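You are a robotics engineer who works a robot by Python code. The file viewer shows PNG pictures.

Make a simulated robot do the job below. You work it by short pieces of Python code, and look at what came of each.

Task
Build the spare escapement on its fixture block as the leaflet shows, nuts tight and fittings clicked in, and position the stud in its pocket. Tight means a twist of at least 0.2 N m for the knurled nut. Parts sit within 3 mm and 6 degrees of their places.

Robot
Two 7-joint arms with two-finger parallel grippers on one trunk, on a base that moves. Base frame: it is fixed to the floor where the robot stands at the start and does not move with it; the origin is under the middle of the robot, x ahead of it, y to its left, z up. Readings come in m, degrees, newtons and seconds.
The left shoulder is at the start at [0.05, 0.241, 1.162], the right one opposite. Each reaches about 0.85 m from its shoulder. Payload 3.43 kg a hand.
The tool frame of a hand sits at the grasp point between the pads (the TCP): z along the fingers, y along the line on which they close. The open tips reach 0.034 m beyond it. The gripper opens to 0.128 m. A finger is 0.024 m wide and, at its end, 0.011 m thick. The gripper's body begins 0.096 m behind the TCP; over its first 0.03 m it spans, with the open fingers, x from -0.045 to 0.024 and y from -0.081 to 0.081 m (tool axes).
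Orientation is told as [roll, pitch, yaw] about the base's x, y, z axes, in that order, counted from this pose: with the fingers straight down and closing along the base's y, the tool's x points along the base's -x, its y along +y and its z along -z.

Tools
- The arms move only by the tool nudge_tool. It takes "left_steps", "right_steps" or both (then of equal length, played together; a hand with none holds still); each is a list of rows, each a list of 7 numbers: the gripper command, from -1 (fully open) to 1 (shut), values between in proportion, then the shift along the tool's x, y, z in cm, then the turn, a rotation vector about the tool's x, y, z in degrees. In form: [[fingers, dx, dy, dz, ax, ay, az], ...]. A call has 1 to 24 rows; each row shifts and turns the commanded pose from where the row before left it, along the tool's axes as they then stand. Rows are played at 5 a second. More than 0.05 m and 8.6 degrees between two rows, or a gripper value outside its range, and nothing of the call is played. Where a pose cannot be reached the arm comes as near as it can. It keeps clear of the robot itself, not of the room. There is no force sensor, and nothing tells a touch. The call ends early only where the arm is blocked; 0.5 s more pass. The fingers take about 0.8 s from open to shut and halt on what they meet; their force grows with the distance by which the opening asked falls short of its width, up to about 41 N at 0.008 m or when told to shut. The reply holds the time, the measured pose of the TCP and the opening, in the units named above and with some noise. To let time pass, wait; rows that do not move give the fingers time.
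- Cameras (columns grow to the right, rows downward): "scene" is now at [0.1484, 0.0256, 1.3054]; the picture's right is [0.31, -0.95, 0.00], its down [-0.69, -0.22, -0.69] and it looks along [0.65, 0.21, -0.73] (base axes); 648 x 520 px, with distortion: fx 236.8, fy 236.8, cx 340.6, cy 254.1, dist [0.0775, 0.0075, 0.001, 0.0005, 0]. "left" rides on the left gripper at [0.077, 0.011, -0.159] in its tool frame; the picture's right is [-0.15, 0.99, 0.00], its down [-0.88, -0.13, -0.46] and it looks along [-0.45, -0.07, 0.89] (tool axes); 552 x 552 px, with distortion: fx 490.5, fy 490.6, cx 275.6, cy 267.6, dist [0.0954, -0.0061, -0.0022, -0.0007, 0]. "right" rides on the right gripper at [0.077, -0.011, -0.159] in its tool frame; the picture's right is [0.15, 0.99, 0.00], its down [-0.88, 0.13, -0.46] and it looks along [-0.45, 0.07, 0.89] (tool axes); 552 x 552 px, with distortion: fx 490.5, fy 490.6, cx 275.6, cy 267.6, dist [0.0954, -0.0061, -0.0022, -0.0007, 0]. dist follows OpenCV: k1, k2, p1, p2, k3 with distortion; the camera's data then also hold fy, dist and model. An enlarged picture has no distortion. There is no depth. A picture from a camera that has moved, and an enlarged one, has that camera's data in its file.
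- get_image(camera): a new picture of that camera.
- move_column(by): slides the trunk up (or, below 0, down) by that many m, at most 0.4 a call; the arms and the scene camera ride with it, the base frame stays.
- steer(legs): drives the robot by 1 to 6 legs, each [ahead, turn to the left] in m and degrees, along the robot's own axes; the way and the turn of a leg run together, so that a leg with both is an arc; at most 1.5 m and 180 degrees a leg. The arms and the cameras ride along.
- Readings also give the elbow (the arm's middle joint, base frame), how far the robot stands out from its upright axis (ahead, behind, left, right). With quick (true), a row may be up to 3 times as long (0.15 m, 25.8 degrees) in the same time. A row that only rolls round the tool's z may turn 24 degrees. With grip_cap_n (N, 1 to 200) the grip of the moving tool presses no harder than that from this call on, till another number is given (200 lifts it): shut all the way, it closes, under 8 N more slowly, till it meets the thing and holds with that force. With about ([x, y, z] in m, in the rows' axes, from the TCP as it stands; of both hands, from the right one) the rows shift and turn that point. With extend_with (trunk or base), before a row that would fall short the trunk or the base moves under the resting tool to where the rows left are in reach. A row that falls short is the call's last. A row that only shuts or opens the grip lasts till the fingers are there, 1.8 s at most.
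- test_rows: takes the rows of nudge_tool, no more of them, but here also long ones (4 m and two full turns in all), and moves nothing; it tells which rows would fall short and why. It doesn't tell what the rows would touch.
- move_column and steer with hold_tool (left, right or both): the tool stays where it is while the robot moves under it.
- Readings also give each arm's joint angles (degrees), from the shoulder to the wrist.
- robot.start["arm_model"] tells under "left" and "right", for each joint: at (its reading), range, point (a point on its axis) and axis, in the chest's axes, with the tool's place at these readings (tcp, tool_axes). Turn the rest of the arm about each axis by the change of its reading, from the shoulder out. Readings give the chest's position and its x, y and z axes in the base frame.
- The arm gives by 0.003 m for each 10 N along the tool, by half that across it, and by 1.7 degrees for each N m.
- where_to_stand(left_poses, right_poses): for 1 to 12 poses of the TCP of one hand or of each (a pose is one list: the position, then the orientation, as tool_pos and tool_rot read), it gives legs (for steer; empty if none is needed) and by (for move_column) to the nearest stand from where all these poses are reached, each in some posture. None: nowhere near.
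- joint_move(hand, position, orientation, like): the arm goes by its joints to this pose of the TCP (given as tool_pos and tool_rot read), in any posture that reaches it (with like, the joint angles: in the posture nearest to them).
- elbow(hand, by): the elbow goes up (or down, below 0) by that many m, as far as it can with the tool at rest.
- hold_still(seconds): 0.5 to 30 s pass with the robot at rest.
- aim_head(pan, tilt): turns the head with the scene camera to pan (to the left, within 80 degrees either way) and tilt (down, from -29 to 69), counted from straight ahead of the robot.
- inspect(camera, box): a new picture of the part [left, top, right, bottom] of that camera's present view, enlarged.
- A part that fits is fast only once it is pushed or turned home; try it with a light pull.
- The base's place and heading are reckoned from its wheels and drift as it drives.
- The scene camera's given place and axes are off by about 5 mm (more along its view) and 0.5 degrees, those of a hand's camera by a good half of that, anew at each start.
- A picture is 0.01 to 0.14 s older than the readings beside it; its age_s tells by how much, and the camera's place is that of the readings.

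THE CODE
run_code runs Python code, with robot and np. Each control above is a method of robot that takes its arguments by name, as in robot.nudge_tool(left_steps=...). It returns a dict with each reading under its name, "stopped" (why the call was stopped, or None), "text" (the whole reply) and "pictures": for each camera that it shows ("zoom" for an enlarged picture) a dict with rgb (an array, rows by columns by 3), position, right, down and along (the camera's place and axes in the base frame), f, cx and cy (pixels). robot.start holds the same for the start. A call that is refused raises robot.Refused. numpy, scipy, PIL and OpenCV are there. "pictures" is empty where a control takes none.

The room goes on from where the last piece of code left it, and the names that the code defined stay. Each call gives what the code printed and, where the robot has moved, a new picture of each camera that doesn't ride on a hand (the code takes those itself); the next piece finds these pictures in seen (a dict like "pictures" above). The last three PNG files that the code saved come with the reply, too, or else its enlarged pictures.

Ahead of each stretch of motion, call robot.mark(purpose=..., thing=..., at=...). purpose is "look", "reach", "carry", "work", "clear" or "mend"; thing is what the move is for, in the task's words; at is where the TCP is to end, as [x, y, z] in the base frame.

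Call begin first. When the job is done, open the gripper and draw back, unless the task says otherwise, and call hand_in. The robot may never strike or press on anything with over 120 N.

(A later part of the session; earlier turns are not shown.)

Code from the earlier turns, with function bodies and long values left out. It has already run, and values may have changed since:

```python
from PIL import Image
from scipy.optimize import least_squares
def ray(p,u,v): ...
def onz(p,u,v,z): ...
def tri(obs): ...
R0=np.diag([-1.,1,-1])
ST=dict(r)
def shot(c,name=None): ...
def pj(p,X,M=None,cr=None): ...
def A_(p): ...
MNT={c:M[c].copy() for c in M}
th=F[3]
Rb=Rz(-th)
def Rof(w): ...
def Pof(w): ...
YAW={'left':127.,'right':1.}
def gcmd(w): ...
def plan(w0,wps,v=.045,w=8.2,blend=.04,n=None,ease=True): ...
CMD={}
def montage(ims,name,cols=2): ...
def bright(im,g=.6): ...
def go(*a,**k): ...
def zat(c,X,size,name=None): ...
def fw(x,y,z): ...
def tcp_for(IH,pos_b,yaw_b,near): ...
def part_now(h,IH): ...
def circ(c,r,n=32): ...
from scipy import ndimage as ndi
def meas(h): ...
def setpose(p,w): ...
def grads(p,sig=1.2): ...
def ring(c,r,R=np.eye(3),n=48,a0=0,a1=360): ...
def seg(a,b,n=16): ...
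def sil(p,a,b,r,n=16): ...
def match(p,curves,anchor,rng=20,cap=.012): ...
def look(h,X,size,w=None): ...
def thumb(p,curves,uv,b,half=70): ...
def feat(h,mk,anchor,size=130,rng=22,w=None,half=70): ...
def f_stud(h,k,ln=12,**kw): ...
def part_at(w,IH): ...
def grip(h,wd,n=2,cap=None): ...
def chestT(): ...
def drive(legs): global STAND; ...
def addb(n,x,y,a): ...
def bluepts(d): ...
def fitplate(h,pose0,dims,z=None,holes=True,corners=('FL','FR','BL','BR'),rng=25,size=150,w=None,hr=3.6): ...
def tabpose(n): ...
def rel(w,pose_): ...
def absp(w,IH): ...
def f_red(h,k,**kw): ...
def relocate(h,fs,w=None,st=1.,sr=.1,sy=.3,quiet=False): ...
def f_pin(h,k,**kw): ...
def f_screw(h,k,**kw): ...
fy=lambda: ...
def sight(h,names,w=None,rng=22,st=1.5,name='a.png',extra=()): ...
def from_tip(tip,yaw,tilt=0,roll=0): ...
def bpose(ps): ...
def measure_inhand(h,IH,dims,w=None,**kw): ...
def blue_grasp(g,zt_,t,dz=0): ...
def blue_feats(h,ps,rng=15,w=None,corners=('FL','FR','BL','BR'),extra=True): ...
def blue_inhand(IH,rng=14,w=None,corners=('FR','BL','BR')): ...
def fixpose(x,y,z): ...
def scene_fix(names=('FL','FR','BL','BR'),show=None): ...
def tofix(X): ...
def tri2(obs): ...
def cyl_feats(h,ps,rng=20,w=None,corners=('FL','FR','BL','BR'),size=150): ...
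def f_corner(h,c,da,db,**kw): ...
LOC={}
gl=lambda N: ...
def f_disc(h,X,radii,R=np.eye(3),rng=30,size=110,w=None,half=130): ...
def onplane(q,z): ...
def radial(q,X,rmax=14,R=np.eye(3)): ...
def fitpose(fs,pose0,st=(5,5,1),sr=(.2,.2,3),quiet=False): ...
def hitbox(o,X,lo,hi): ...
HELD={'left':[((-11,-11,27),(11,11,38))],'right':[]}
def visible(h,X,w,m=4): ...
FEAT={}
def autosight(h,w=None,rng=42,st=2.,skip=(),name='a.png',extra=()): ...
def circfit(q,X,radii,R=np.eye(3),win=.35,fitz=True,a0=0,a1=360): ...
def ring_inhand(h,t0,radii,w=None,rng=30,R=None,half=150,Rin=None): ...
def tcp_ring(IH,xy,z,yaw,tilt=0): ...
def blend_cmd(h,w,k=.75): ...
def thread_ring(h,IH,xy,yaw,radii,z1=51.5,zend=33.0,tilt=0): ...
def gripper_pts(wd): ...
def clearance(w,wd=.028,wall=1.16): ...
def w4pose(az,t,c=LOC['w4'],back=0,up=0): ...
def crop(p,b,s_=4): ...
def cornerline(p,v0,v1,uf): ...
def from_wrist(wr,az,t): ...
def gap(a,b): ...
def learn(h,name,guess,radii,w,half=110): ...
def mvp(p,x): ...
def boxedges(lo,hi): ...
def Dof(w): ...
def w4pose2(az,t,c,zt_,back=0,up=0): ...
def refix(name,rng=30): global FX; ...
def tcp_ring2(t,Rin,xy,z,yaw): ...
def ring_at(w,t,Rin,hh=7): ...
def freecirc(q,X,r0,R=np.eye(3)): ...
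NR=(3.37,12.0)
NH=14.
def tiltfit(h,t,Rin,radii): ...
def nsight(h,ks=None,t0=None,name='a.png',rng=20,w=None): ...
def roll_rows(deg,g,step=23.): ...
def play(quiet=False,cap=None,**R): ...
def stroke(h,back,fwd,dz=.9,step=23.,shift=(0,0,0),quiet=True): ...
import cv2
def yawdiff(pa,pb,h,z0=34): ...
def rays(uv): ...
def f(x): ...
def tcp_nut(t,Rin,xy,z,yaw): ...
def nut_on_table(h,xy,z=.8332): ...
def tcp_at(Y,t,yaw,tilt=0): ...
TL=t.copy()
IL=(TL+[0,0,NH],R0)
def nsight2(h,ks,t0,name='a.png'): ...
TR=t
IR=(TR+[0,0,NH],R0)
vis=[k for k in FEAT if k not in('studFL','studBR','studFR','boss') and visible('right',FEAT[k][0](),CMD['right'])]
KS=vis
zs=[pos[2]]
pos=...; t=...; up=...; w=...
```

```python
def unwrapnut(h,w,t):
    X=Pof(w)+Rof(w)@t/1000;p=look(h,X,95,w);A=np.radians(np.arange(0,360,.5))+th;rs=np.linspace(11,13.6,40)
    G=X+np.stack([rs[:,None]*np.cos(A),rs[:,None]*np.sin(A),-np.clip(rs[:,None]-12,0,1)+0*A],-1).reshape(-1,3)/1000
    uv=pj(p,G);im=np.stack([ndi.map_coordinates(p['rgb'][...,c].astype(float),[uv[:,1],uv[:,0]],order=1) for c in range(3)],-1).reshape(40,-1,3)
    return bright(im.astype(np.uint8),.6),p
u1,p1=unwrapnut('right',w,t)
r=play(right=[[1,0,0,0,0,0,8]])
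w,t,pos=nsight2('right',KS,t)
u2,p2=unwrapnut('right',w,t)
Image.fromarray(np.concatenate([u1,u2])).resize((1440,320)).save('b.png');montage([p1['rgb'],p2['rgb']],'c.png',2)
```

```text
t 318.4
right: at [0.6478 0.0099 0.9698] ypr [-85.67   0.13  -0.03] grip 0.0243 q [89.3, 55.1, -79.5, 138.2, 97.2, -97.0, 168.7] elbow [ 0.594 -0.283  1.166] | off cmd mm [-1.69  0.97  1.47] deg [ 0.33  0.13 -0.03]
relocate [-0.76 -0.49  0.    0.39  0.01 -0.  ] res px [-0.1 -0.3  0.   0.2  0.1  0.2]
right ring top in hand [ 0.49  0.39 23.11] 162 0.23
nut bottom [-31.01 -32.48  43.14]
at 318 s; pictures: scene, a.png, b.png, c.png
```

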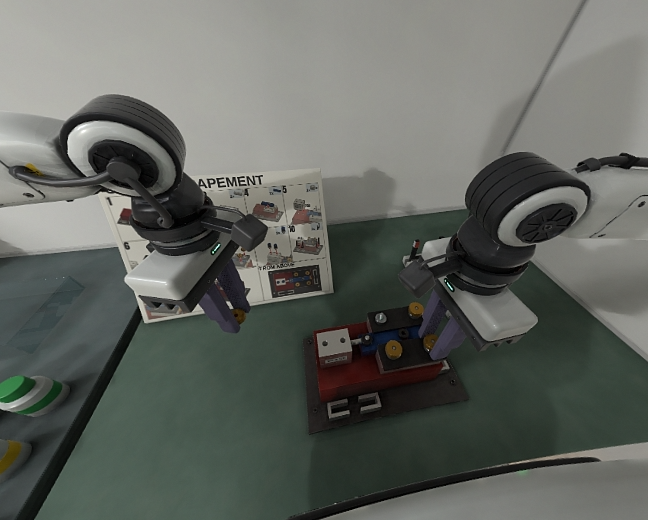

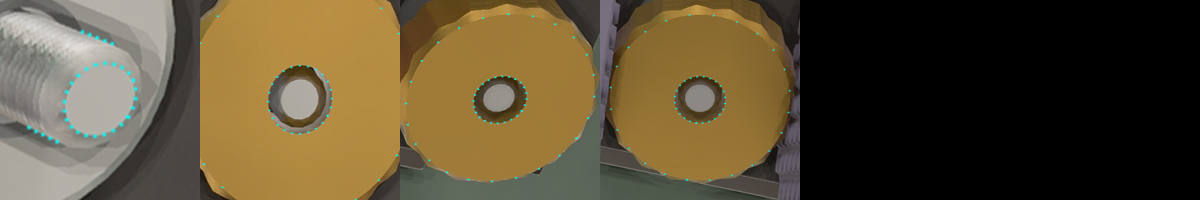

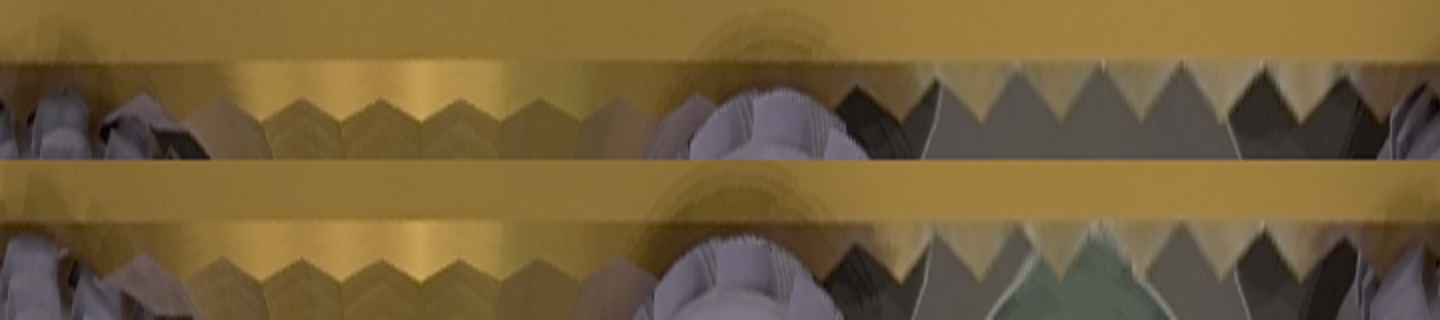

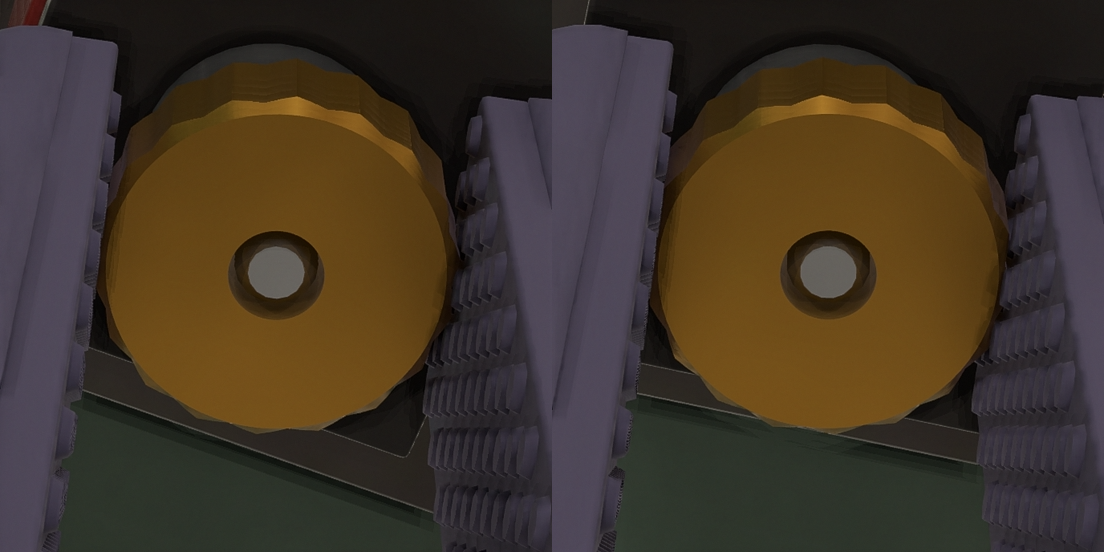

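```python
r=stroke('right',56,52,0.)
w,t,pos=nsight2('right',KS,t)
u3,p3=unwrapnut('right',w,t)
Image.fromarray(np.concatenate([u2,u3])).resize((1440,320)).save('b.png')
```

```text
gripped 0.0242 q7 112.6
t 322.1
right: at [0.6479 0.0089 0.9693] ypr [-81.59   0.03   0.03] grip 0.0247 q [91.5, 55.3, -80.4, 138.2, 98.7, -96.5, 164.5] elbow [ 0.59  -0.282  1.166] | off cmd mm [-1.66 -0.02  1.05] deg [0.41 0.03 0.03]
relocate [-0.77 -0.09  0.2   0.75  0.    0.  ] res px [ 0.  -0.1 -0.1  0.1  0.1 -0. ]
right ring top in hand [ 0.08  0.35 23.08] 164 0.22
nut bottom [-31.03 -32.46  43.38]
at 322 s; pictures: scene, a.png, b.png
```

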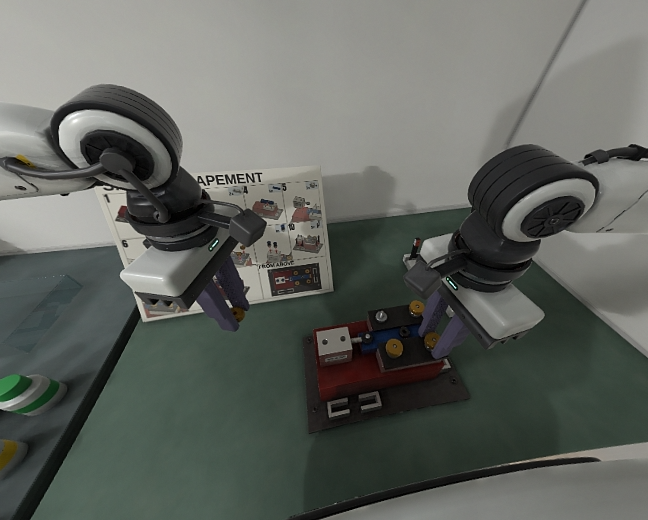

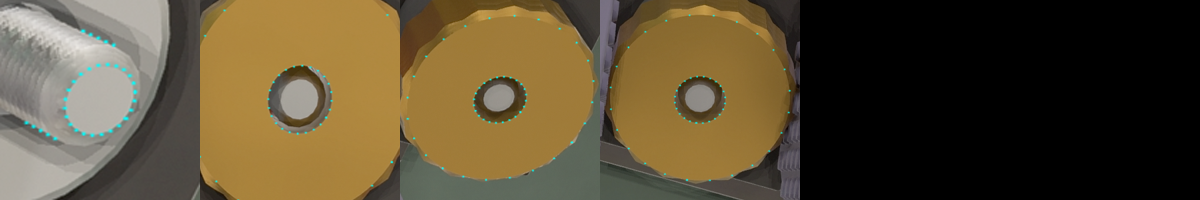

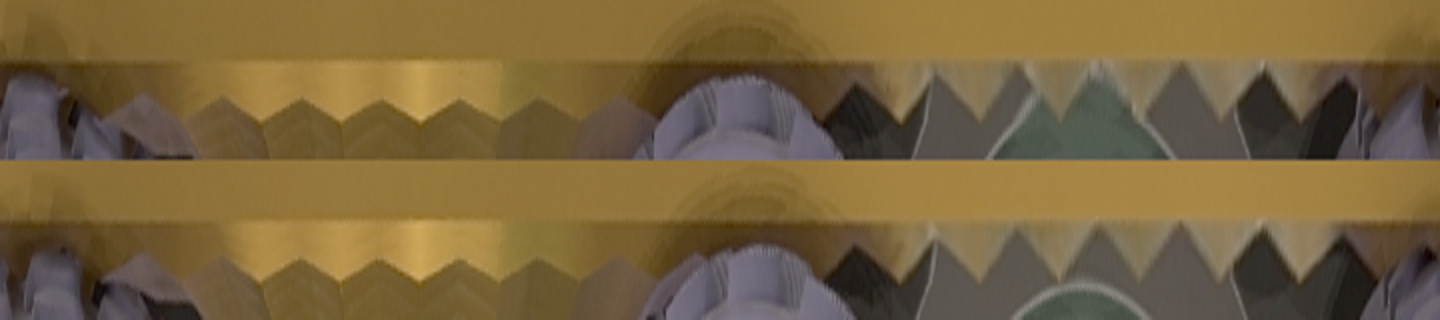

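```python
print(LOC)
p=shot('scene')
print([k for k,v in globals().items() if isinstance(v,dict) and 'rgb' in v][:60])
wl=tcp_ring(IL,(31,32.5),64,120);print(wl,CMD['left'])
```

```text
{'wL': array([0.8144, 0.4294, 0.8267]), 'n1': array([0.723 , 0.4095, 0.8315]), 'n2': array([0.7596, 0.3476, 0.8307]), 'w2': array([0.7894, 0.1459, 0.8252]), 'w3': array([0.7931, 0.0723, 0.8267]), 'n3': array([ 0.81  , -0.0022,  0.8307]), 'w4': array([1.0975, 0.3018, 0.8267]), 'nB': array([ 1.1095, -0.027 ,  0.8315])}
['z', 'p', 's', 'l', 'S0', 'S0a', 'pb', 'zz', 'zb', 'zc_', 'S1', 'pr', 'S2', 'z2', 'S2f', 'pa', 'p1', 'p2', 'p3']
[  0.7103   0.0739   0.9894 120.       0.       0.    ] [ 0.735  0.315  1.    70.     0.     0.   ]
at 322 s; pictures: none, as the robot has not moved
```

```python
for uv in [(458,300),(477,297),(494,296)]:
    print(np.round(Rb@onz(p,*uv,.86),4))
F1=Rb@onz(p,458,300,.86)
c=CMD['right'];cl=CMD['left']
Rw=[np.r_[c[:2],1.015,-75,0,0],np.r_[F1[0]-.02,F1[1]+.01,1.0,20,0,0],np.r_[F1[:2],.945,85,0,0]]
Lw=[np.r_[.725,.22,1.015,90,0,0],np.r_[wl[:2]+[0,.01],1.012,115,0,0],wl]
go(left=Lw,right=Rw,dry=True)
```

```text
[ 0.7588 -0.1202  0.86  ]
[ 0.7594 -0.1642  0.86  ]
[ 0.7561 -0.201   0.86  ]
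22 rows every row is in reach
at 322 s; pictures: scene
```

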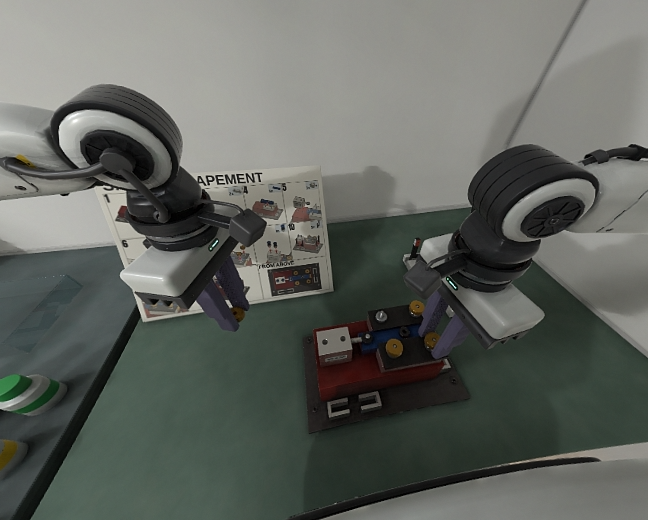

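```python
F2=np.array([.759,-.167])
Rw=[np.r_[c[:2],1.015,-75,0,0],np.r_[F2[0]-.02,F2[1]+.01,1.0,20,0,0],np.r_[F2,.945,85,0,0]]
robot.mark(purpose='clear',thing='knurled nut',at=list(Pof(Rw[0])))
grip('right',.038,n=1);print(ST['right_joint angles']);HELD['right']=[]
robot.mark(purpose='carry',thing='knurled nut',at=list(Pof(wl)))
r=go(left=Lw,right=Rw,blend=.02)
FEAT['nutFR']=(lambda:fw(-31,-32.5,57.1),lambda h,rng=20,w=None:f_disc(h,fw(-31,-32.5,57.1),NR,rng=rng,size=130,w=w,half=130))
for k in ('studFL','studFR','studBR'): FEAT.pop(k)
shot('right','c.png');shot('left','b.png')
t,q=ring_inhand('left',TL,NR,rng=20)
w=autosight('left',skip=('boss',),rng=30,extra=[q]);print(part_at(w,(t+[0,0,NH],R0)))
```

```text
right opening 0.0379 t 322.8
[91.5, 55.2, -80.4, 138.1, 98.6, -96.5, 164.5]
t 327.5 trunk [-0.333, 0.068]
left: at [0.7088 0.0751 0.9898] ypr [119.74   0.02  -0.34] grip 0.0246 q [103.5, -8.6, -91.8, 83.7, -76.6, 87.9, 32.1] elbow [0.701 0.372 1.232] | off cmd mm [-1.42  1.14  0.43] deg [-0.26  0.02 -0.34]
right: at [ 0.7593 -0.1657  0.9455] ypr [85.11  0.08  0.12] grip 0.0379 q [80.0, 72.6, -74.7, 110.7, 89.3, -96.6, -48.0] elbow [ 0.51  -0.329  1.149] | off cmd mm [0.28 1.31 0.53] deg [0.11 0.08 0.12]
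left ring top in hand [ 0.5  -0.77 23.43] 175 0.2
['port2', 'nutFL', 'nutBR', 'nutFR']
relocate [-0.97  0.12 -0.13 -0.13  0.05 -0.07] res px [-0.5  1.6  0.2 -0.8  1.1  0.2 -0.8 -0.3]
(array([30.04, 32.69, 63.76]), array([119.93,  -0.05,  -0.07]))
at 328 s; pictures: scene, c.png, b.png, a.png
```

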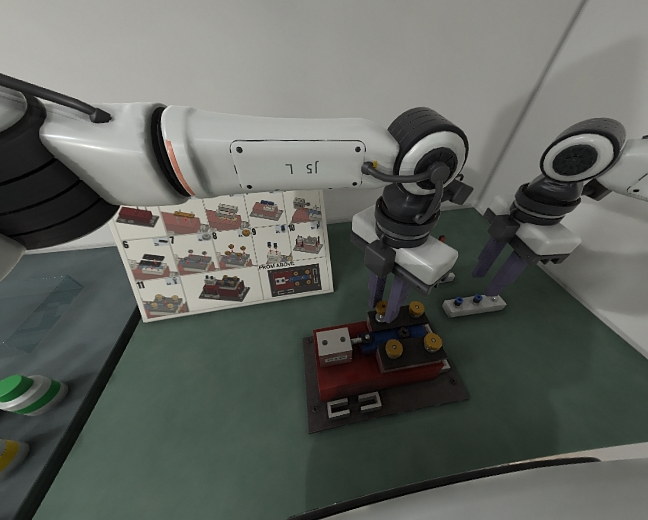

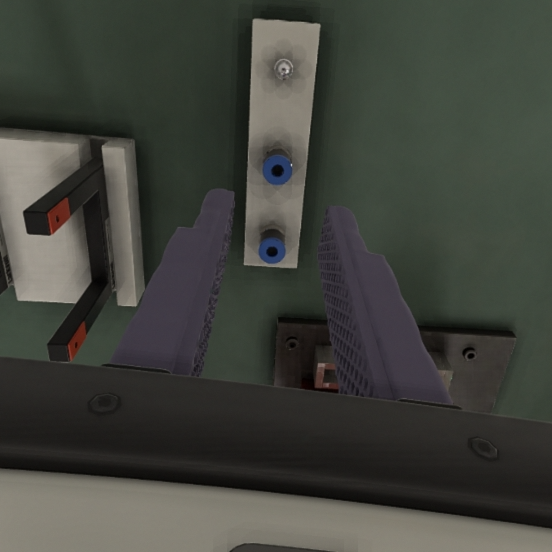

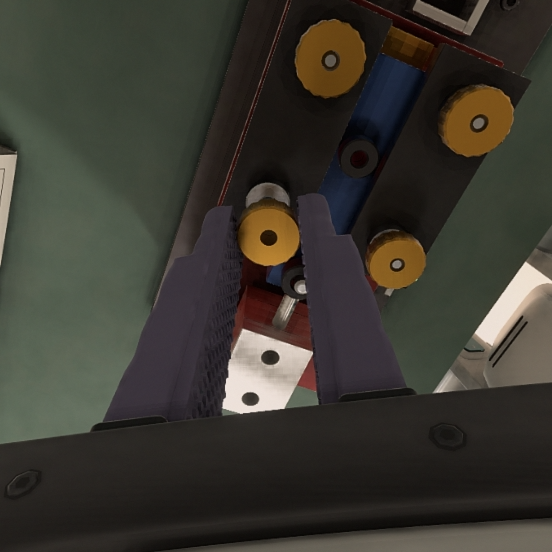

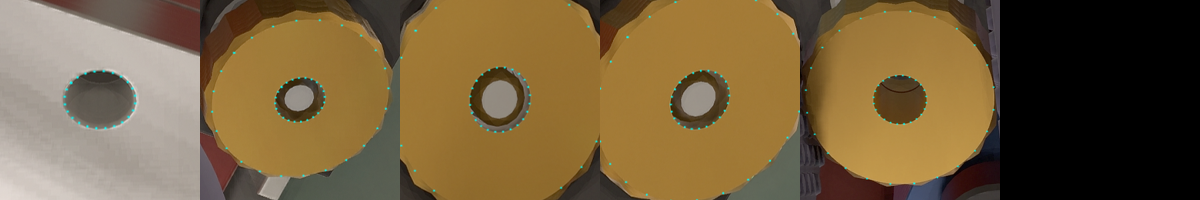

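```python
TL=t;IL=(TL+[0,0,NH],R0)
blend_cmd('left',w,.7)
KS=['port2','nutFL','nutBR','nutFR']
go(left=[tcp_ring(IL,(31,32.5),57.5,120),tcp_ring(IL,(31,32.5),52.5,120)],v=.003,blend=.001)
w,t,pos=nsight2('left',KS,TL)
if pos[2]<54 and abs(t[2]-TL[2])<.8:
    blend_cmd('left',w,.4)
    go(left=[tcp_ring(IL,(31,32.5),45.7,120)],v=.003)
    w,t,pos=nsight2('left',KS,TL)
    print(robot.test_rows(left_steps=roll_rows(195,1))['text'])
```

```text
t 329.0 trunk [-0.333, 0.068]
left: at [0.709  0.0757 0.978 ] ypr [119.84   0.32  -0.35] grip 0.0246 q [102.5, -8.9, -92.8, 83.6, -77.4, 87.0, 32.2] elbow [0.702 0.372 1.23 ] | off cmd mm [-1.26  1.77  0.03] deg [-0.16  0.32 -0.35]
relocate [-0.32 -0.47  0.28  0.13  0.06 -0.07] res px [-0.4  3.3  0.3 -0.4  0.8  0.2 -0.9 -0.5]
left ring top in hand [ 0.51 -0.77 23.4 ] 177 0.19
nut bottom [30.71 32.08 52.82]
t 329.8 trunk [-0.333, 0.068]
left: at [0.7097 0.0743 0.9728] ypr [119.75   0.27  -0.3 ] grip 0.0246 q [102.0, -8.8, -93.3, 83.9, -77.9, 86.5, 32.2] elbow [0.703 0.372 1.224] | off cmd mm [-0.61  0.41  1.65] deg [-0.25  0.27 -0.3 ]
relocate [ 0.02  0.04  1.46  0.12  0.07 -0.07] res px [-0.2  2.5  0.1 -0.3  0.8  0.1 -0.8 -0.5]
left ring top in hand [ 0.5  -0.8  23.51] 175 0.22
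nut bottom [31.07 32.62 47.08]
every row is in reach
at 330 s; pictures: scene, a.png
```

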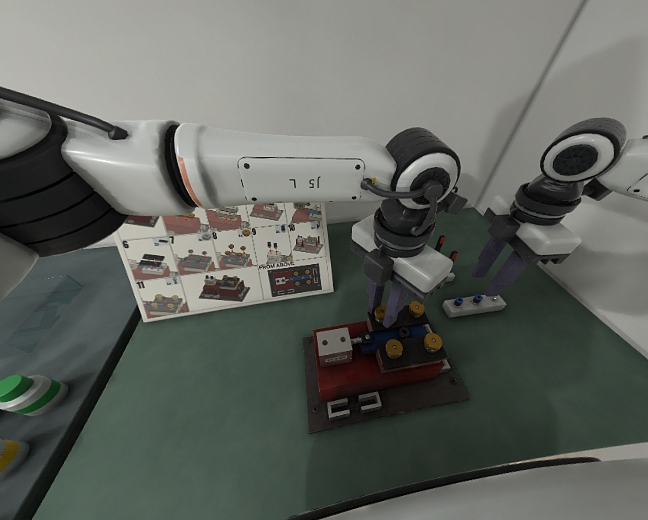

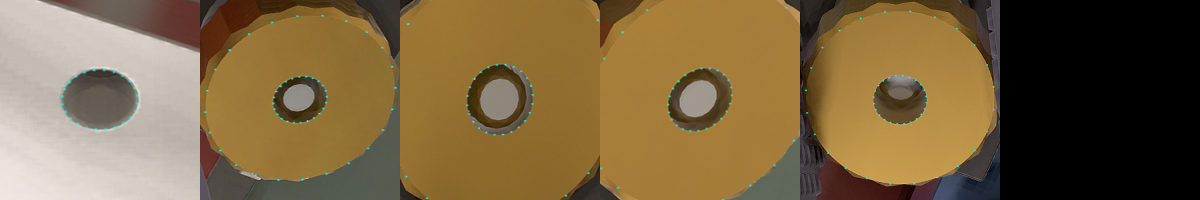

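```python
robot.mark(purpose='work',thing='knurled nut',at=list(Pof(CMD['left'])))
r=play(left=[[1,.08,0,.06,0,0,8]]+roll_rows(186,1))
KS=[k for k in FEAT if k not in('studBL','boss') and visible('left',FEAT[k][0](),CMD['left'])];print(KS)
shot('left','b.png')
w,t,pos=nsight2('left',KS,TL)
zs=[pos[2]];up=1.2
if not r.get('stopped') and pos[2]<47.3:
  for k in range(3):
    if pos[2]<43.35 or (k and zs[-2]-zs[-1]<.45): break
    r=stroke('left',326,326,.9,shift=(0,0,up))
    if r.get('stopped'): break
    w,t,pos=nsight2('left',KS,(-.4,-.7,23.3));zs.append(pos[2]);up=np.clip(23.3-t[2],-1.5,1.5)*.8
print(zs)
```

```text
t 332.2
left: at [0.7102 0.0739 0.9713] ypr [-74.2    0.37  -0.  ] grip 0.0246 q [95.1, -8.6, -86.7, 83.9, -85.3, 92.7, -160.9] elbow [0.711 0.38  1.187] | off cmd mm [-0.46  0.64  0.73] deg [-0.2   0.37 -0.  ]
['nutFL', 'nutBR']
relocate [1.61 0.39 1.98 0.06 0.   0.  ] res px [-0.1 -0.1  0.1  0.1]
left ring top in hand [ 0.5  -0.76 23.43] 168 0.19
nut bottom [31.22 32.52 47.08]
gripped 0.0246 q7 161.1
t 340.7
left: at [0.7111 0.073  0.9709] ypr [-74.27   0.04   0.19] grip 0.0246 q [95.1, -8.8, -87.1, 83.8, -85.4, 92.8, -161.0] elbow [0.707 0.373 1.192] | off cmd mm [ 0.46 -0.2   0.04] deg [-0.27  0.04  0.19]
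relocate [ 1.31  0.87  0.15 -0.03  0.    0.  ] res px [ 0.  -0.1  0.   0.1]
left ring top in hand [ 0.02 -0.74 23.19] 164 0.25
nut bottom [31.08 32.55 45.79]
gripped 0.0246 q7 161.7
t 349.6
left: at [0.7115 0.0728 0.9706] ypr [-74.19   0.22   0.14] grip 0.0246 q [94.8, -8.7, -87.1, 83.9, -85.7, 92.6, -160.9] elbow [0.705 0.378 1.188] | off cmd mm [ 0.82 -0.45  0.5 ] deg [-0.19  0.22  0.14]
relocate [ 1.61  0.2  -0.1  -0.05  0.    0.  ] res px [ 0.1 -0.1 -0.   0.1]
left ring top in hand [ 0.73 -0.76 22.81] 169 0.18
nut bottom [31.17 32.56 45.11]
gripped 0.0247 q7 161.5
t 358.2
left: at [0.7101 0.0734 0.9685] ypr [-74.68   0.28   0.01] grip 0.0247 q [94.8, -8.6, -87.3, 84.0, -85.5, 92.3, -161.4] elbow [0.707 0.377 1.188] | off cmd mm [-0.6   0.13 -1.08] deg [-0.68  0.28  0.01]
relocate [ 1.48  0.63  0.32 -0.45  0.01  0.01] res px [ 0.2 -0.2 -0.1  0.3]
left ring top in hand [ 0.23 -0.77 23.66] 168 0.17
nut bottom [31.17 32.5  44.18]
[np.float64(47.08), np.float64(45.79), np.float64(45.11), np.float64(44.18)]
at 358 s; pictures: scene, b.png, a.png
```

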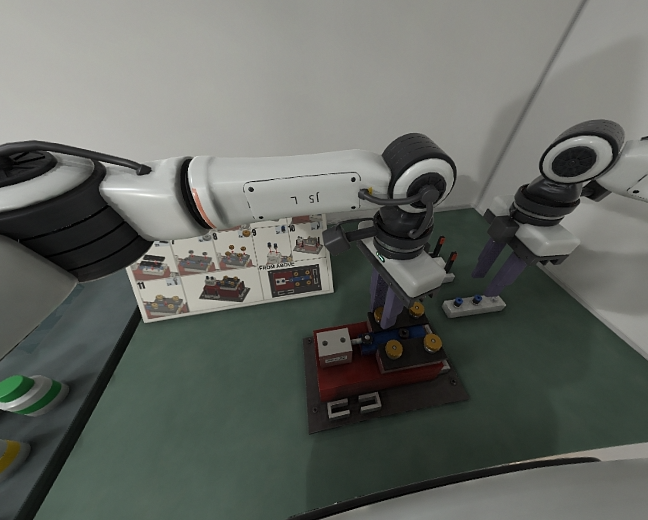

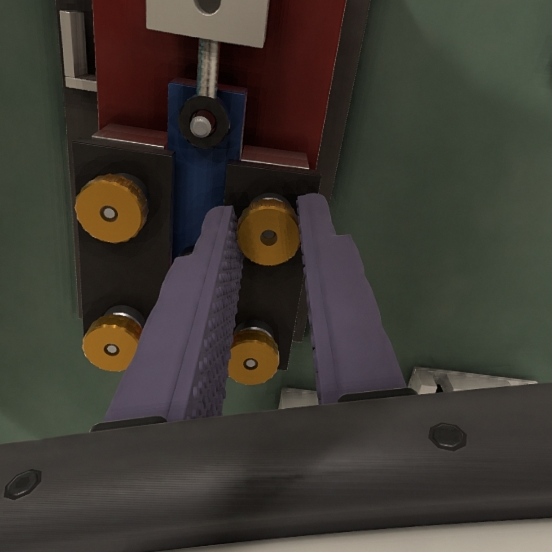

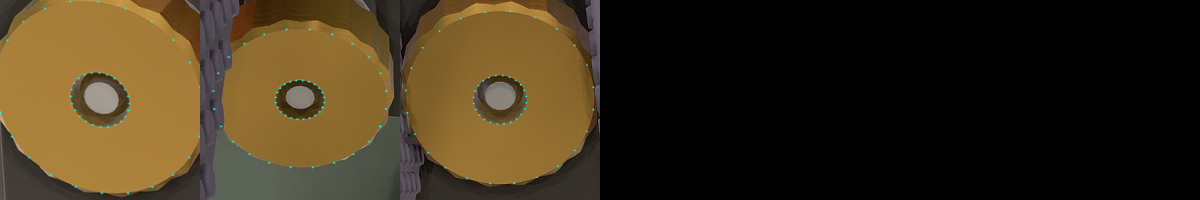

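```python
r=stroke('left',326,326,.9,shift=(0,0,-.2))
w,t,pos=nsight2('left',KS,(-.4,-.7,23.3));u1,p1=unwrapnut('left',w,t)
r=stroke('left',113,113,.1)
w,t,pos=nsight2('left',KS,(-.4,-.7,23.3));u2,p2=unwrapnut('left',w,t)
Image.fromarray(np.concatenate([u1,u2])).resize((1440,320)).save('b.png')
```

```text
gripped 0.0245 q7 161.8
t 366.5
left: at [0.7119 0.0749 0.9673] ypr [-73.91  -0.09   0.39] grip 0.0248 q [94.8, -8.9, -87.3, 83.9, -85.7, 92.7, -160.5] elbow [0.705 0.375 1.19 ] | off cmd mm [ 1.19  1.66 -1.15] deg [ 0.09 -0.09  0.39]
relocate [ 1.2   1.35 -0.12  0.27 -0.01 -0.  ] res px [-0.2  0.1  0.2 -0.1]
left ring top in hand [-0.42 -0.72 23.13] 164 0.19
nut bottom [31.1  32.61 43.16]
gripped 0.0244 q7 -48.2
t 371.4
left: at [0.7112 0.0738 0.969 ] ypr [-73.94   0.12  -0.04] grip 0.0248 q [94.6, -8.7, -87.1, 83.8, -85.8, 92.5, -160.7] elbow [0.709 0.376 1.188] | off cmd mm [0.53 0.55 0.61] deg [ 0.06  0.12 -0.04]
relocate [ 1.65  0.21  0.3   0.25 -0.01 -0.  ] res px [-0.1  0.1  0.2 -0.1]
left ring top in hand [ 0.69 -0.8  23.27] 164 0.18
nut bottom [31.18 32.51 43.34]
at 371 s; pictures: scene, a.png, b.png
```

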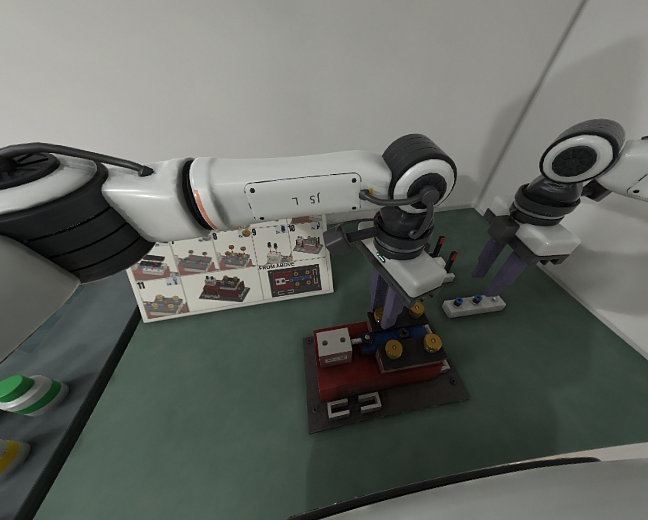

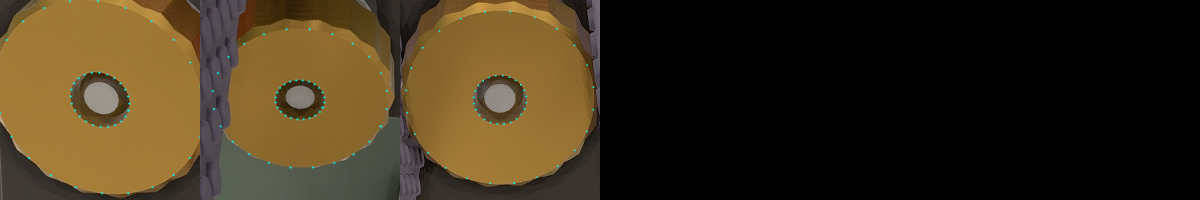

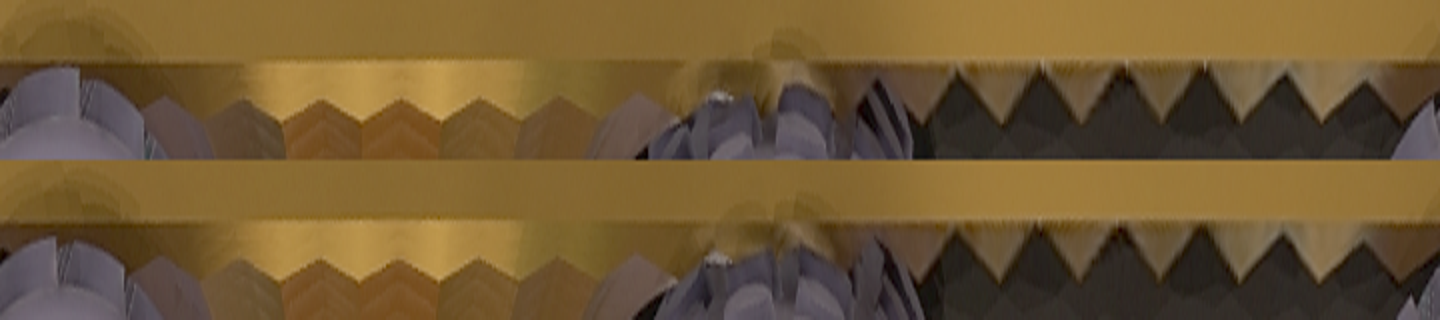

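```python
za=look('right',Rb.T@np.array([.759,-.167,.86]),92)
zb=look('right',Rb.T@np.array([.759,-.122,.86]),92)
zc=look('right',Rb.T@np.array([.757,-.21,.85]),92)
montage([bright(x['rgb'],.75) for x in (za,zb,zc)],'a.png',3)
zs_=zat('scene',Rb.T@np.array([.759,-.165,.845]),108,'b.png')
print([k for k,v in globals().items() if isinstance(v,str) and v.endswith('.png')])
import os;print(sorted(os.listdir('.'))[-60:])
```

```text
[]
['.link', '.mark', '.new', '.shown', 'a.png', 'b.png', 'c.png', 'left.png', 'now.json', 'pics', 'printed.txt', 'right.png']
at 371 s; pictures: a.png, b.png
```

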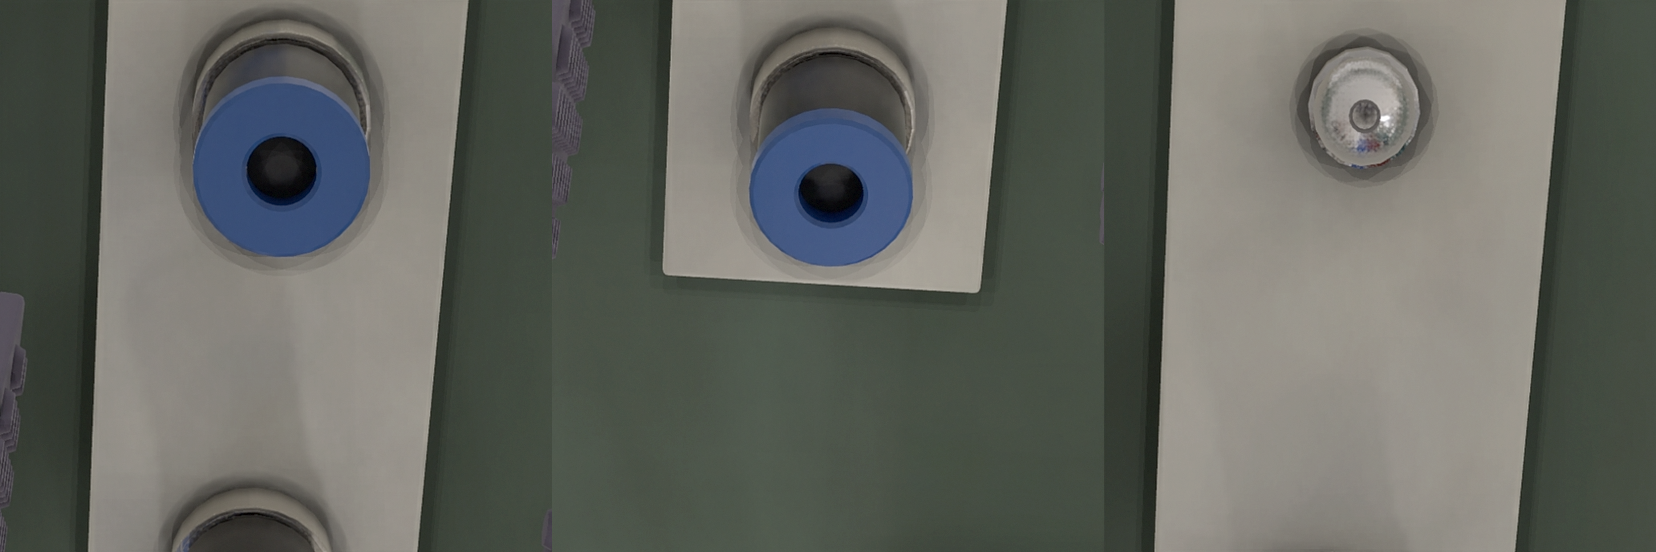

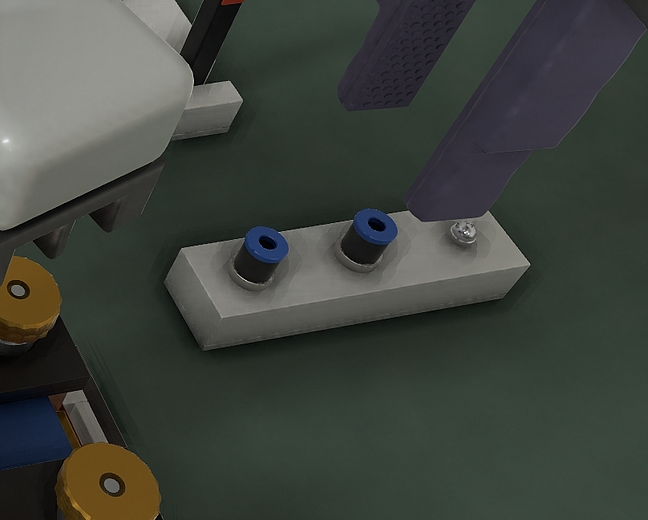

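```python
def tt(obs):
    A=np.zeros((3,3));b=np.zeros(3);L=[]
    for p_,u,v in obs:
        o,d=ray(A_(p_) if p_['cam']!='scene' else p_,u,v);d=d/np.linalg.norm(d);M=np.eye(3)-np.outer(d,d);A+=M;b+=M@o;L.append((o,M))
    X=np.linalg.solve(A,b);return np.round(Rb@X,4),np.round([1000*np.linalg.norm(M@(X-o)) for o,M in L],2)
print('F2',tt([(za,281.5,170),(zs_,375,224)]))
print('F1',tt([(zb,279,192),(zs_,267,241)]))
print('stud',tt([(zc,261,115),(zs_,464,229)]))
print('c back',tt([(zb,111,274),(zs_,183,247)]))
print('c front',tt([(zb,429,292),(zs_,221,315)]))
print('front bottom',Rb@onz(zs_,205,350,.819))
```

```text
F2 (array([ 0.761 , -0.1739,  0.8555]), array([2.19, 2.19]))
F1 (array([ 0.7607, -0.1284,  0.8572]), array([1.76, 1.76]))
stud (array([ 0.7612, -0.2198,  0.8396]), array([2.71, 2.71]))
c back (array([ 0.7764, -0.1089,  0.8367]), array([0.96, 0.96]))
c front (array([ 0.7447, -0.1086,  0.8372]), array([2.1, 2.1]))
front bottom [ 0.743  -0.1056  0.819 ]
at 371 s; pictures: none, as the robot has not moved
```

```python
print(list(MNT))
if 'scene' in MNT:
    for nm,ob in dict(F2=[(za,281.5,170),(zs_,375,224)],F1=[(zb,279,192),(zs_,267,241)],stud=[(zc,261,115),(zs_,464,229)],cb=[(zb,111,274),(zs_,183,247)],cf=[(zb,429,292),(zs_,221,315)]).items():
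        X,e=tri([(A_(p_),u,v) for p_,u,v in ob]);print(nm,np.round(Rb@X,4),e)
def height(p_,uvb,zb_,uvt):
    B=onz(p_,*uvb,zb_);r=least_squares(lambda x:pj(p_,B+[0,0,x[0]])[0]-uvt,[.01]);return round(zb_+r.x[0],4),np.round(r.fun,1)
print(height(zs_,(205,350),.819,(221,315)),height(zs_,(164,283),.819,(183,247)),height(zs_,(503,299),.819,(530,265)))
Image.fromarray(cv2.resize(bright(zs_['rgb'],.7)[190:310,215:495],None,fx=5,fy=5,interpolation=cv2.INTER_CUBIC)).save('a.png')
```

```text
['scene', 'left', 'right']
F2 [ 0.7598 -0.1766  0.8626] [np.float64(0.7), np.float64(0.7)]
F1 [ 0.7599 -0.1318  0.8632] [np.float64(0.7), np.float64(0.7)]
stud [ 0.7597 -0.2215  0.8477] [np.float64(0.8), np.float64(0.8)]
cb [ 0.7755 -0.1123  0.8427] [np.float64(0.2), np.float64(0.2)]
cf [ 0.7441 -0.1119  0.8426] [np.float64(0.9), np.float64(0.9)]
(np.float64(0.8497), array([-5.8, -3.4])) (np.float64(0.8514), array([-9.1, -4.7])) (np.float64(0.8514), array([-9.2, -7.5]))
at 371 s; pictures: a.png
```

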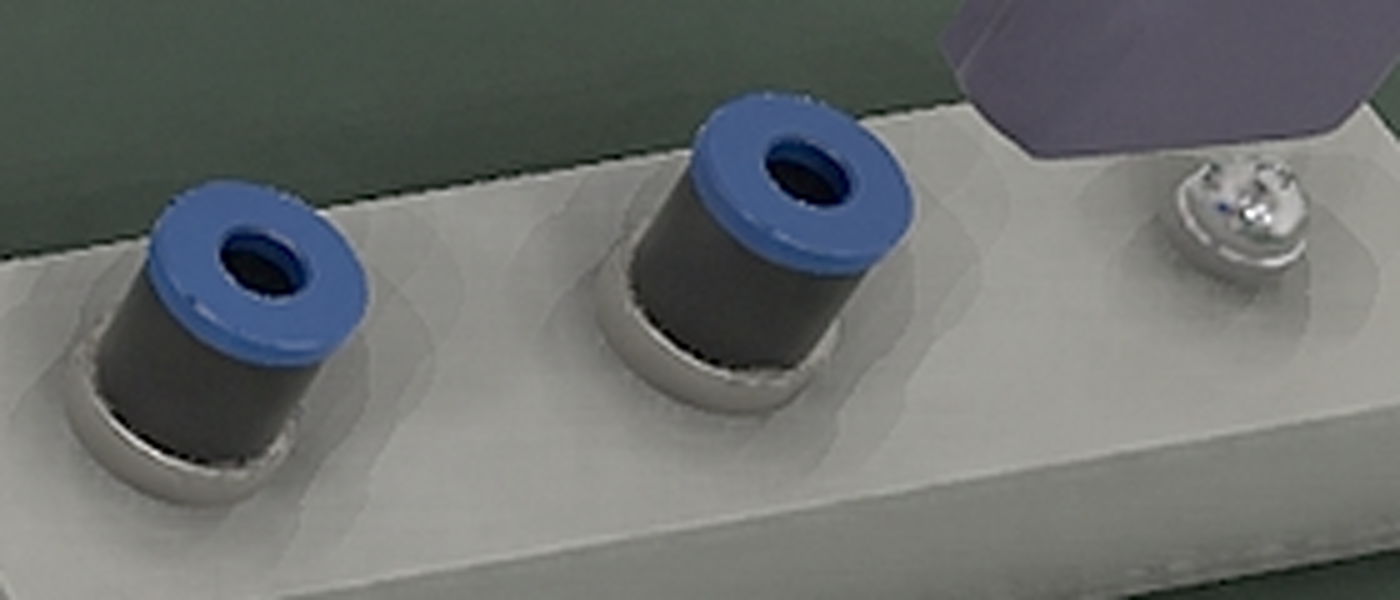

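```python
def onzz(p_,u,v,z):
    o,d=ray(p_,u,v);return o+d*(z-o[2])/d[2]
Z=A_(zs_)
def height(p_,uvb,zb_,uvt):
    B=onzz(p_,*uvb,zb_);r=least_squares(lambda x:pj(p_,B+[0,0,x[0]])[0]-uvt,[.01]);return round(zb_+r.x[0],4),np.round(r.fun,1)
print(height(Z,(205,350),.819,(221,315)),height(Z,(164,283),.819,(183,247)),height(Z,(503,299),.819,(530,265)))
def big(p_,box,k,polys,name=None):
    x0,y0,x1,y1=box;im=cv2.resize(bright(p_['rgb'],.7)[y0:y1,x0:x1],None,fx=k,fy=k,interpolation=cv2.INTER_CUBIC)
    for X in polys:
        for q_ in (pj(p_,X)-[x0,y0]+.5)*k-.5: cv2.circle(im,(int(q_[0]*8),int(q_[1]*8)),8,(255,40,40),-1,cv2.LINE_AA,3)
    if name: Image.fromarray(im).save(name)
    return im
T2=onzz(Z,375.5,224,.8628);T1=onzz(Z,267.5,242,.8628)
P_=[]
for T_ in (T1,T2):
    P_+=[ring(T_,.0075),ring(T_,.003),ring(T_-[0,0,.017],.0085),ring(T_-[0,0,.020],.0085)]
S_=onzz(Z,461,235.5,.8428)
P_+=[ring(S_,.0055),ring(S_+[0,0,.002],.0055)]
big(Z,(215,190,495,310),5,P_,'a.png');print(Rb@S_,Rb@T1,Rb@T2)
```

```text
(np.float64(0.8465), array([-7.2, -4.2])) (np.float64(0.8481), array([-10. ,  -5.2])) (np.float64(0.849), array([-10.4,  -8.5]))
[ 0.7605 -0.2223  0.8428] [ 0.7603 -0.1318  0.8628] [ 0.7603 -0.1764  0.8628]
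at 371 s; pictures: a.png
```

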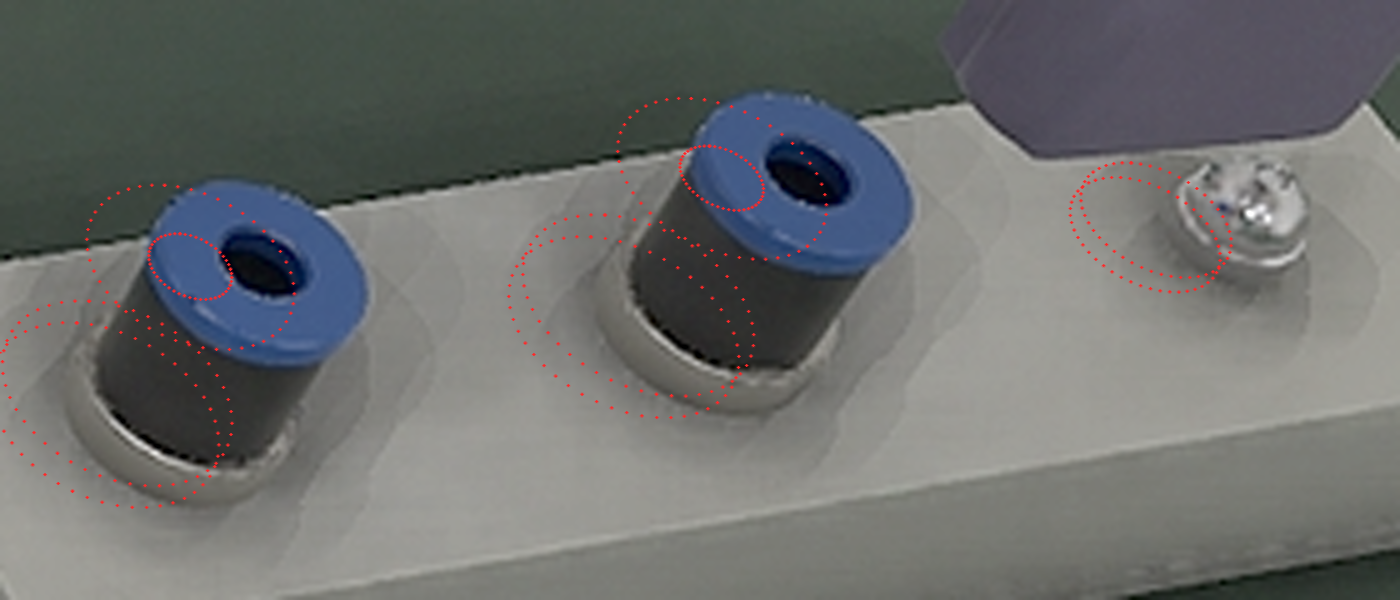

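```python
def height(p_,uvb,zb_,uvt):
    B=onz(A_(p_),*uvb,zb_);r=least_squares(lambda x:pj(p_,B+[0,0,x[0]])[0]-uvt,[.01]);return round(zb_+r.x[0],4),np.round(r.fun,1)
print(height(zs_,(205,350),.819,(221,315)),height(zs_,(164,283),.819,(183,247)),height(zs_,(503,299),.819,(530,265)))
big(zs_,(215,190,495,310),5,P_,'a.png');
```

```text
(np.float64(0.8424), array([3.6, 2.2])) (np.float64(0.8441), array([-0., -0.])) (np.float64(0.8424), array([0.8, 0.7]))
at 371 s; pictures: a.png
```

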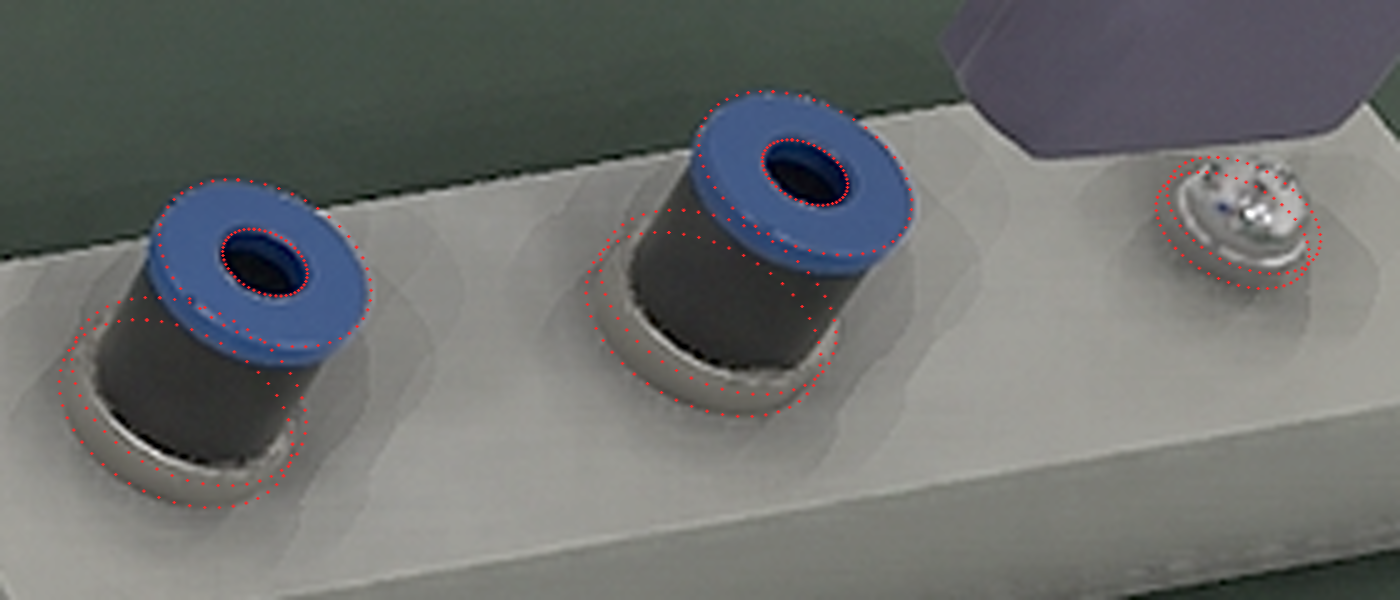

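```python
X=Rb.T@np.array([.76,-.1765,.8628])
q=f_disc('right',X,(3.,7.35),rng=30,size=110,half=130);Y=onz(A_(q['p']),*q['uv'],.8628);print(Rb@Y,radial(q,X,10))
Yb=Rb@Y
robot.mark(purpose='clear',thing='knurled nut',at=list(Pof([.68,.40,1.07])))
grip('left',.040,n=1);print(ST['left_joint angles']);HELD['left']=[]
c=CMD['left']
wr=tcp_at(Yb+[0,0,.012],(0,.35,19),85)
robot.mark(purpose='reach',thing='push-in fitting',at=list(Pof(wr)))
r=go(left=[np.r_[c[:2],1.025,-74,0,0],[.68,.40,1.07,-85,22,0]],right=[wr],gr=gcmd(.028),blend=.03)
FEAT.pop('studBL');FEAT['nutBL']=(lambda:fw(31,32.5,57.1),lambda h,rng=20,w=None:f_disc(h,fw(31,32.5,57.1),NR,rng=rng,size=130,w=w,half=130))
shot('left','b.png');shot('right','c.png')
q=f_disc('right',Y,(3.,7.35),rng=30,size=110,half=130);Y_=onz(A_(q['p']),*q['uv'],.8628);print(Rb@Y_,radial(q,Y,10));montage([q['th']],'a.png',1)
```

```text
[ 0.7592 -0.177   0.8628] [(np.float64(3.0), 0.122), (np.float64(3.4), 0.025), (np.float64(7.5), 0.063)]
left opening 0.0395 t 371.9
[94.6, -8.7, -87.1, 84.0, -85.8, 92.5, -161.0]
{'left hand out of reach, approached as far as the arm can': 'row 8 (row 8: joint 6, 7 at its end (1 is at the shoulder); short by 0.042 m and 3.0 degrees)', "left joints allow a turn about the tool's z of": [0.0, -350.0], "right joints allow a turn about the tool's z of": [220.0, -120.0]}
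t 374.2 trunk [-0.333, 0.068]
left: at [0.6876 0.3119 1.0554] ypr [-81.71  16.21   0.07] grip 0.0395 q [69.0, 33.5, -39.4, 128.0, -82.9, 114.9, -172.6] elbow [0.657 0.601 1.083] | off cmd mm [  7.6  -88.05 -14.6 ] deg [ 3.29 -5.79  0.07]
right: at [ 0.7613 -0.1742  0.9006] ypr [84.94 -0.04  0.09] grip 0.0277 q [75.8, 73.4, -78.5, 109.7, 85.6, -89.5, -49.7] elbow [ 0.506 -0.331  1.141] | off cmd mm [1.75 2.81 6.76] deg [-0.06 -0.04  0.09]
[ 0.7587 -0.1795  0.8628] [(np.float64(7.4), 0.011), (np.float64(8.3), 0.005)]
at 374 s; pictures: scene, b.png, c.png, a.png
```

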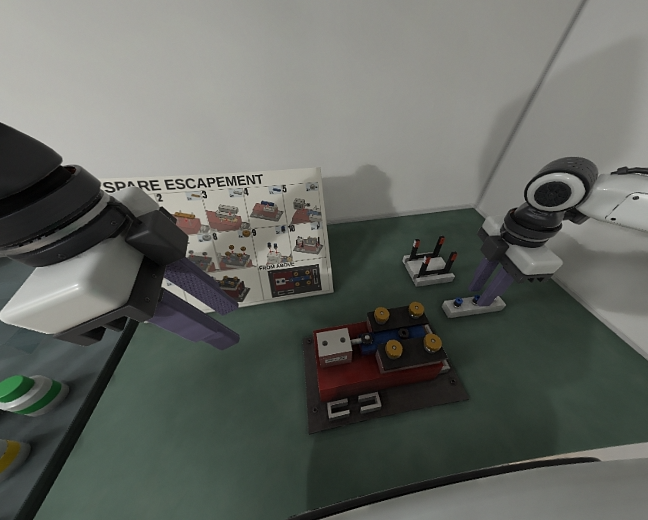

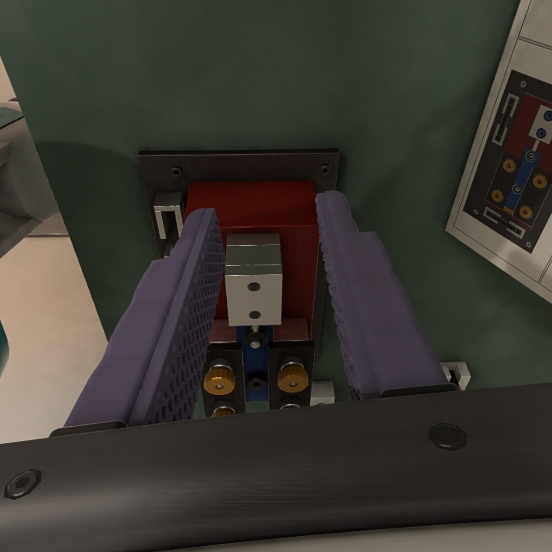

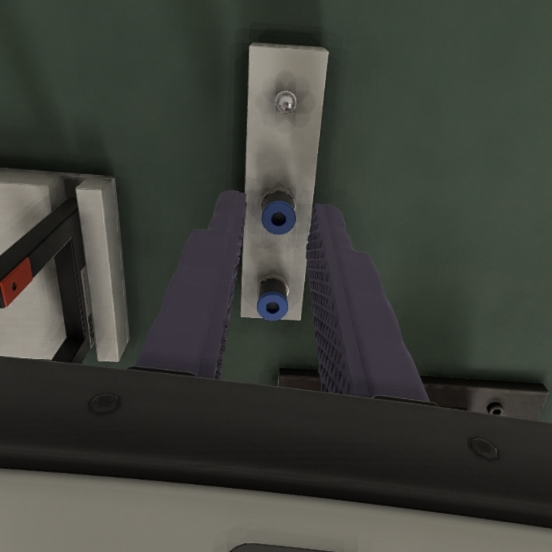

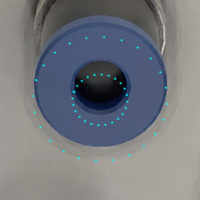

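```python
CMD['left']=meas('left');YAW['left']=CMD['left'][3]
m=meas('right');print(m)
w0=np.r_[F2,.945,85,0,0]
for N in (9,10,11,12):
    pl=plan(w0,[wr],n=N,blend=.03);print(N,len(pl),np.round(pl[7],4))
```

```text
[ 0.7609 -0.174   0.9013 85.0237 -0.0693  0.0935]
9 9 [ 0.7595 -0.1766  0.8961 85.      0.      0.    ]
10 10 [ 0.7595 -0.1758  0.9003 85.      0.      0.    ]
11 11 [ 0.7594 -0.1749  0.9049 85.      0.      0.    ]
12 12 [ 0.7594 -0.1741  0.9087 85.      0.      0.    ]
at 374 s; pictures: none, as the robot has not moved
```

```python
CMD['right']=plan(w0,[wr],n=10,blend=.03)[7].copy();YAW['right']=85.
FRAD=(3.0,7.5)
t,q=ring_inhand('right',(0,.35,37.5),FRAD,rng=40)
X=Pof(CMD['right'])+Rof(CMD['right'])@t/1000;print(Rb@X)
q=f_disc('right',X,FRAD,rng=8,size=100,half=130);print(radial(q,X,10));montage([q['th']],'a.png',1)
```

```text
right ring top in hand [ 1.5   0.84 38.02] 180 0.16
[ 0.7585 -0.1772  0.8623]
[(np.float64(3.0), 0.086), (np.float64(3.5), 0.036), (np.float64(7.5), 0.096)]
at 374 s; pictures: a.png
```

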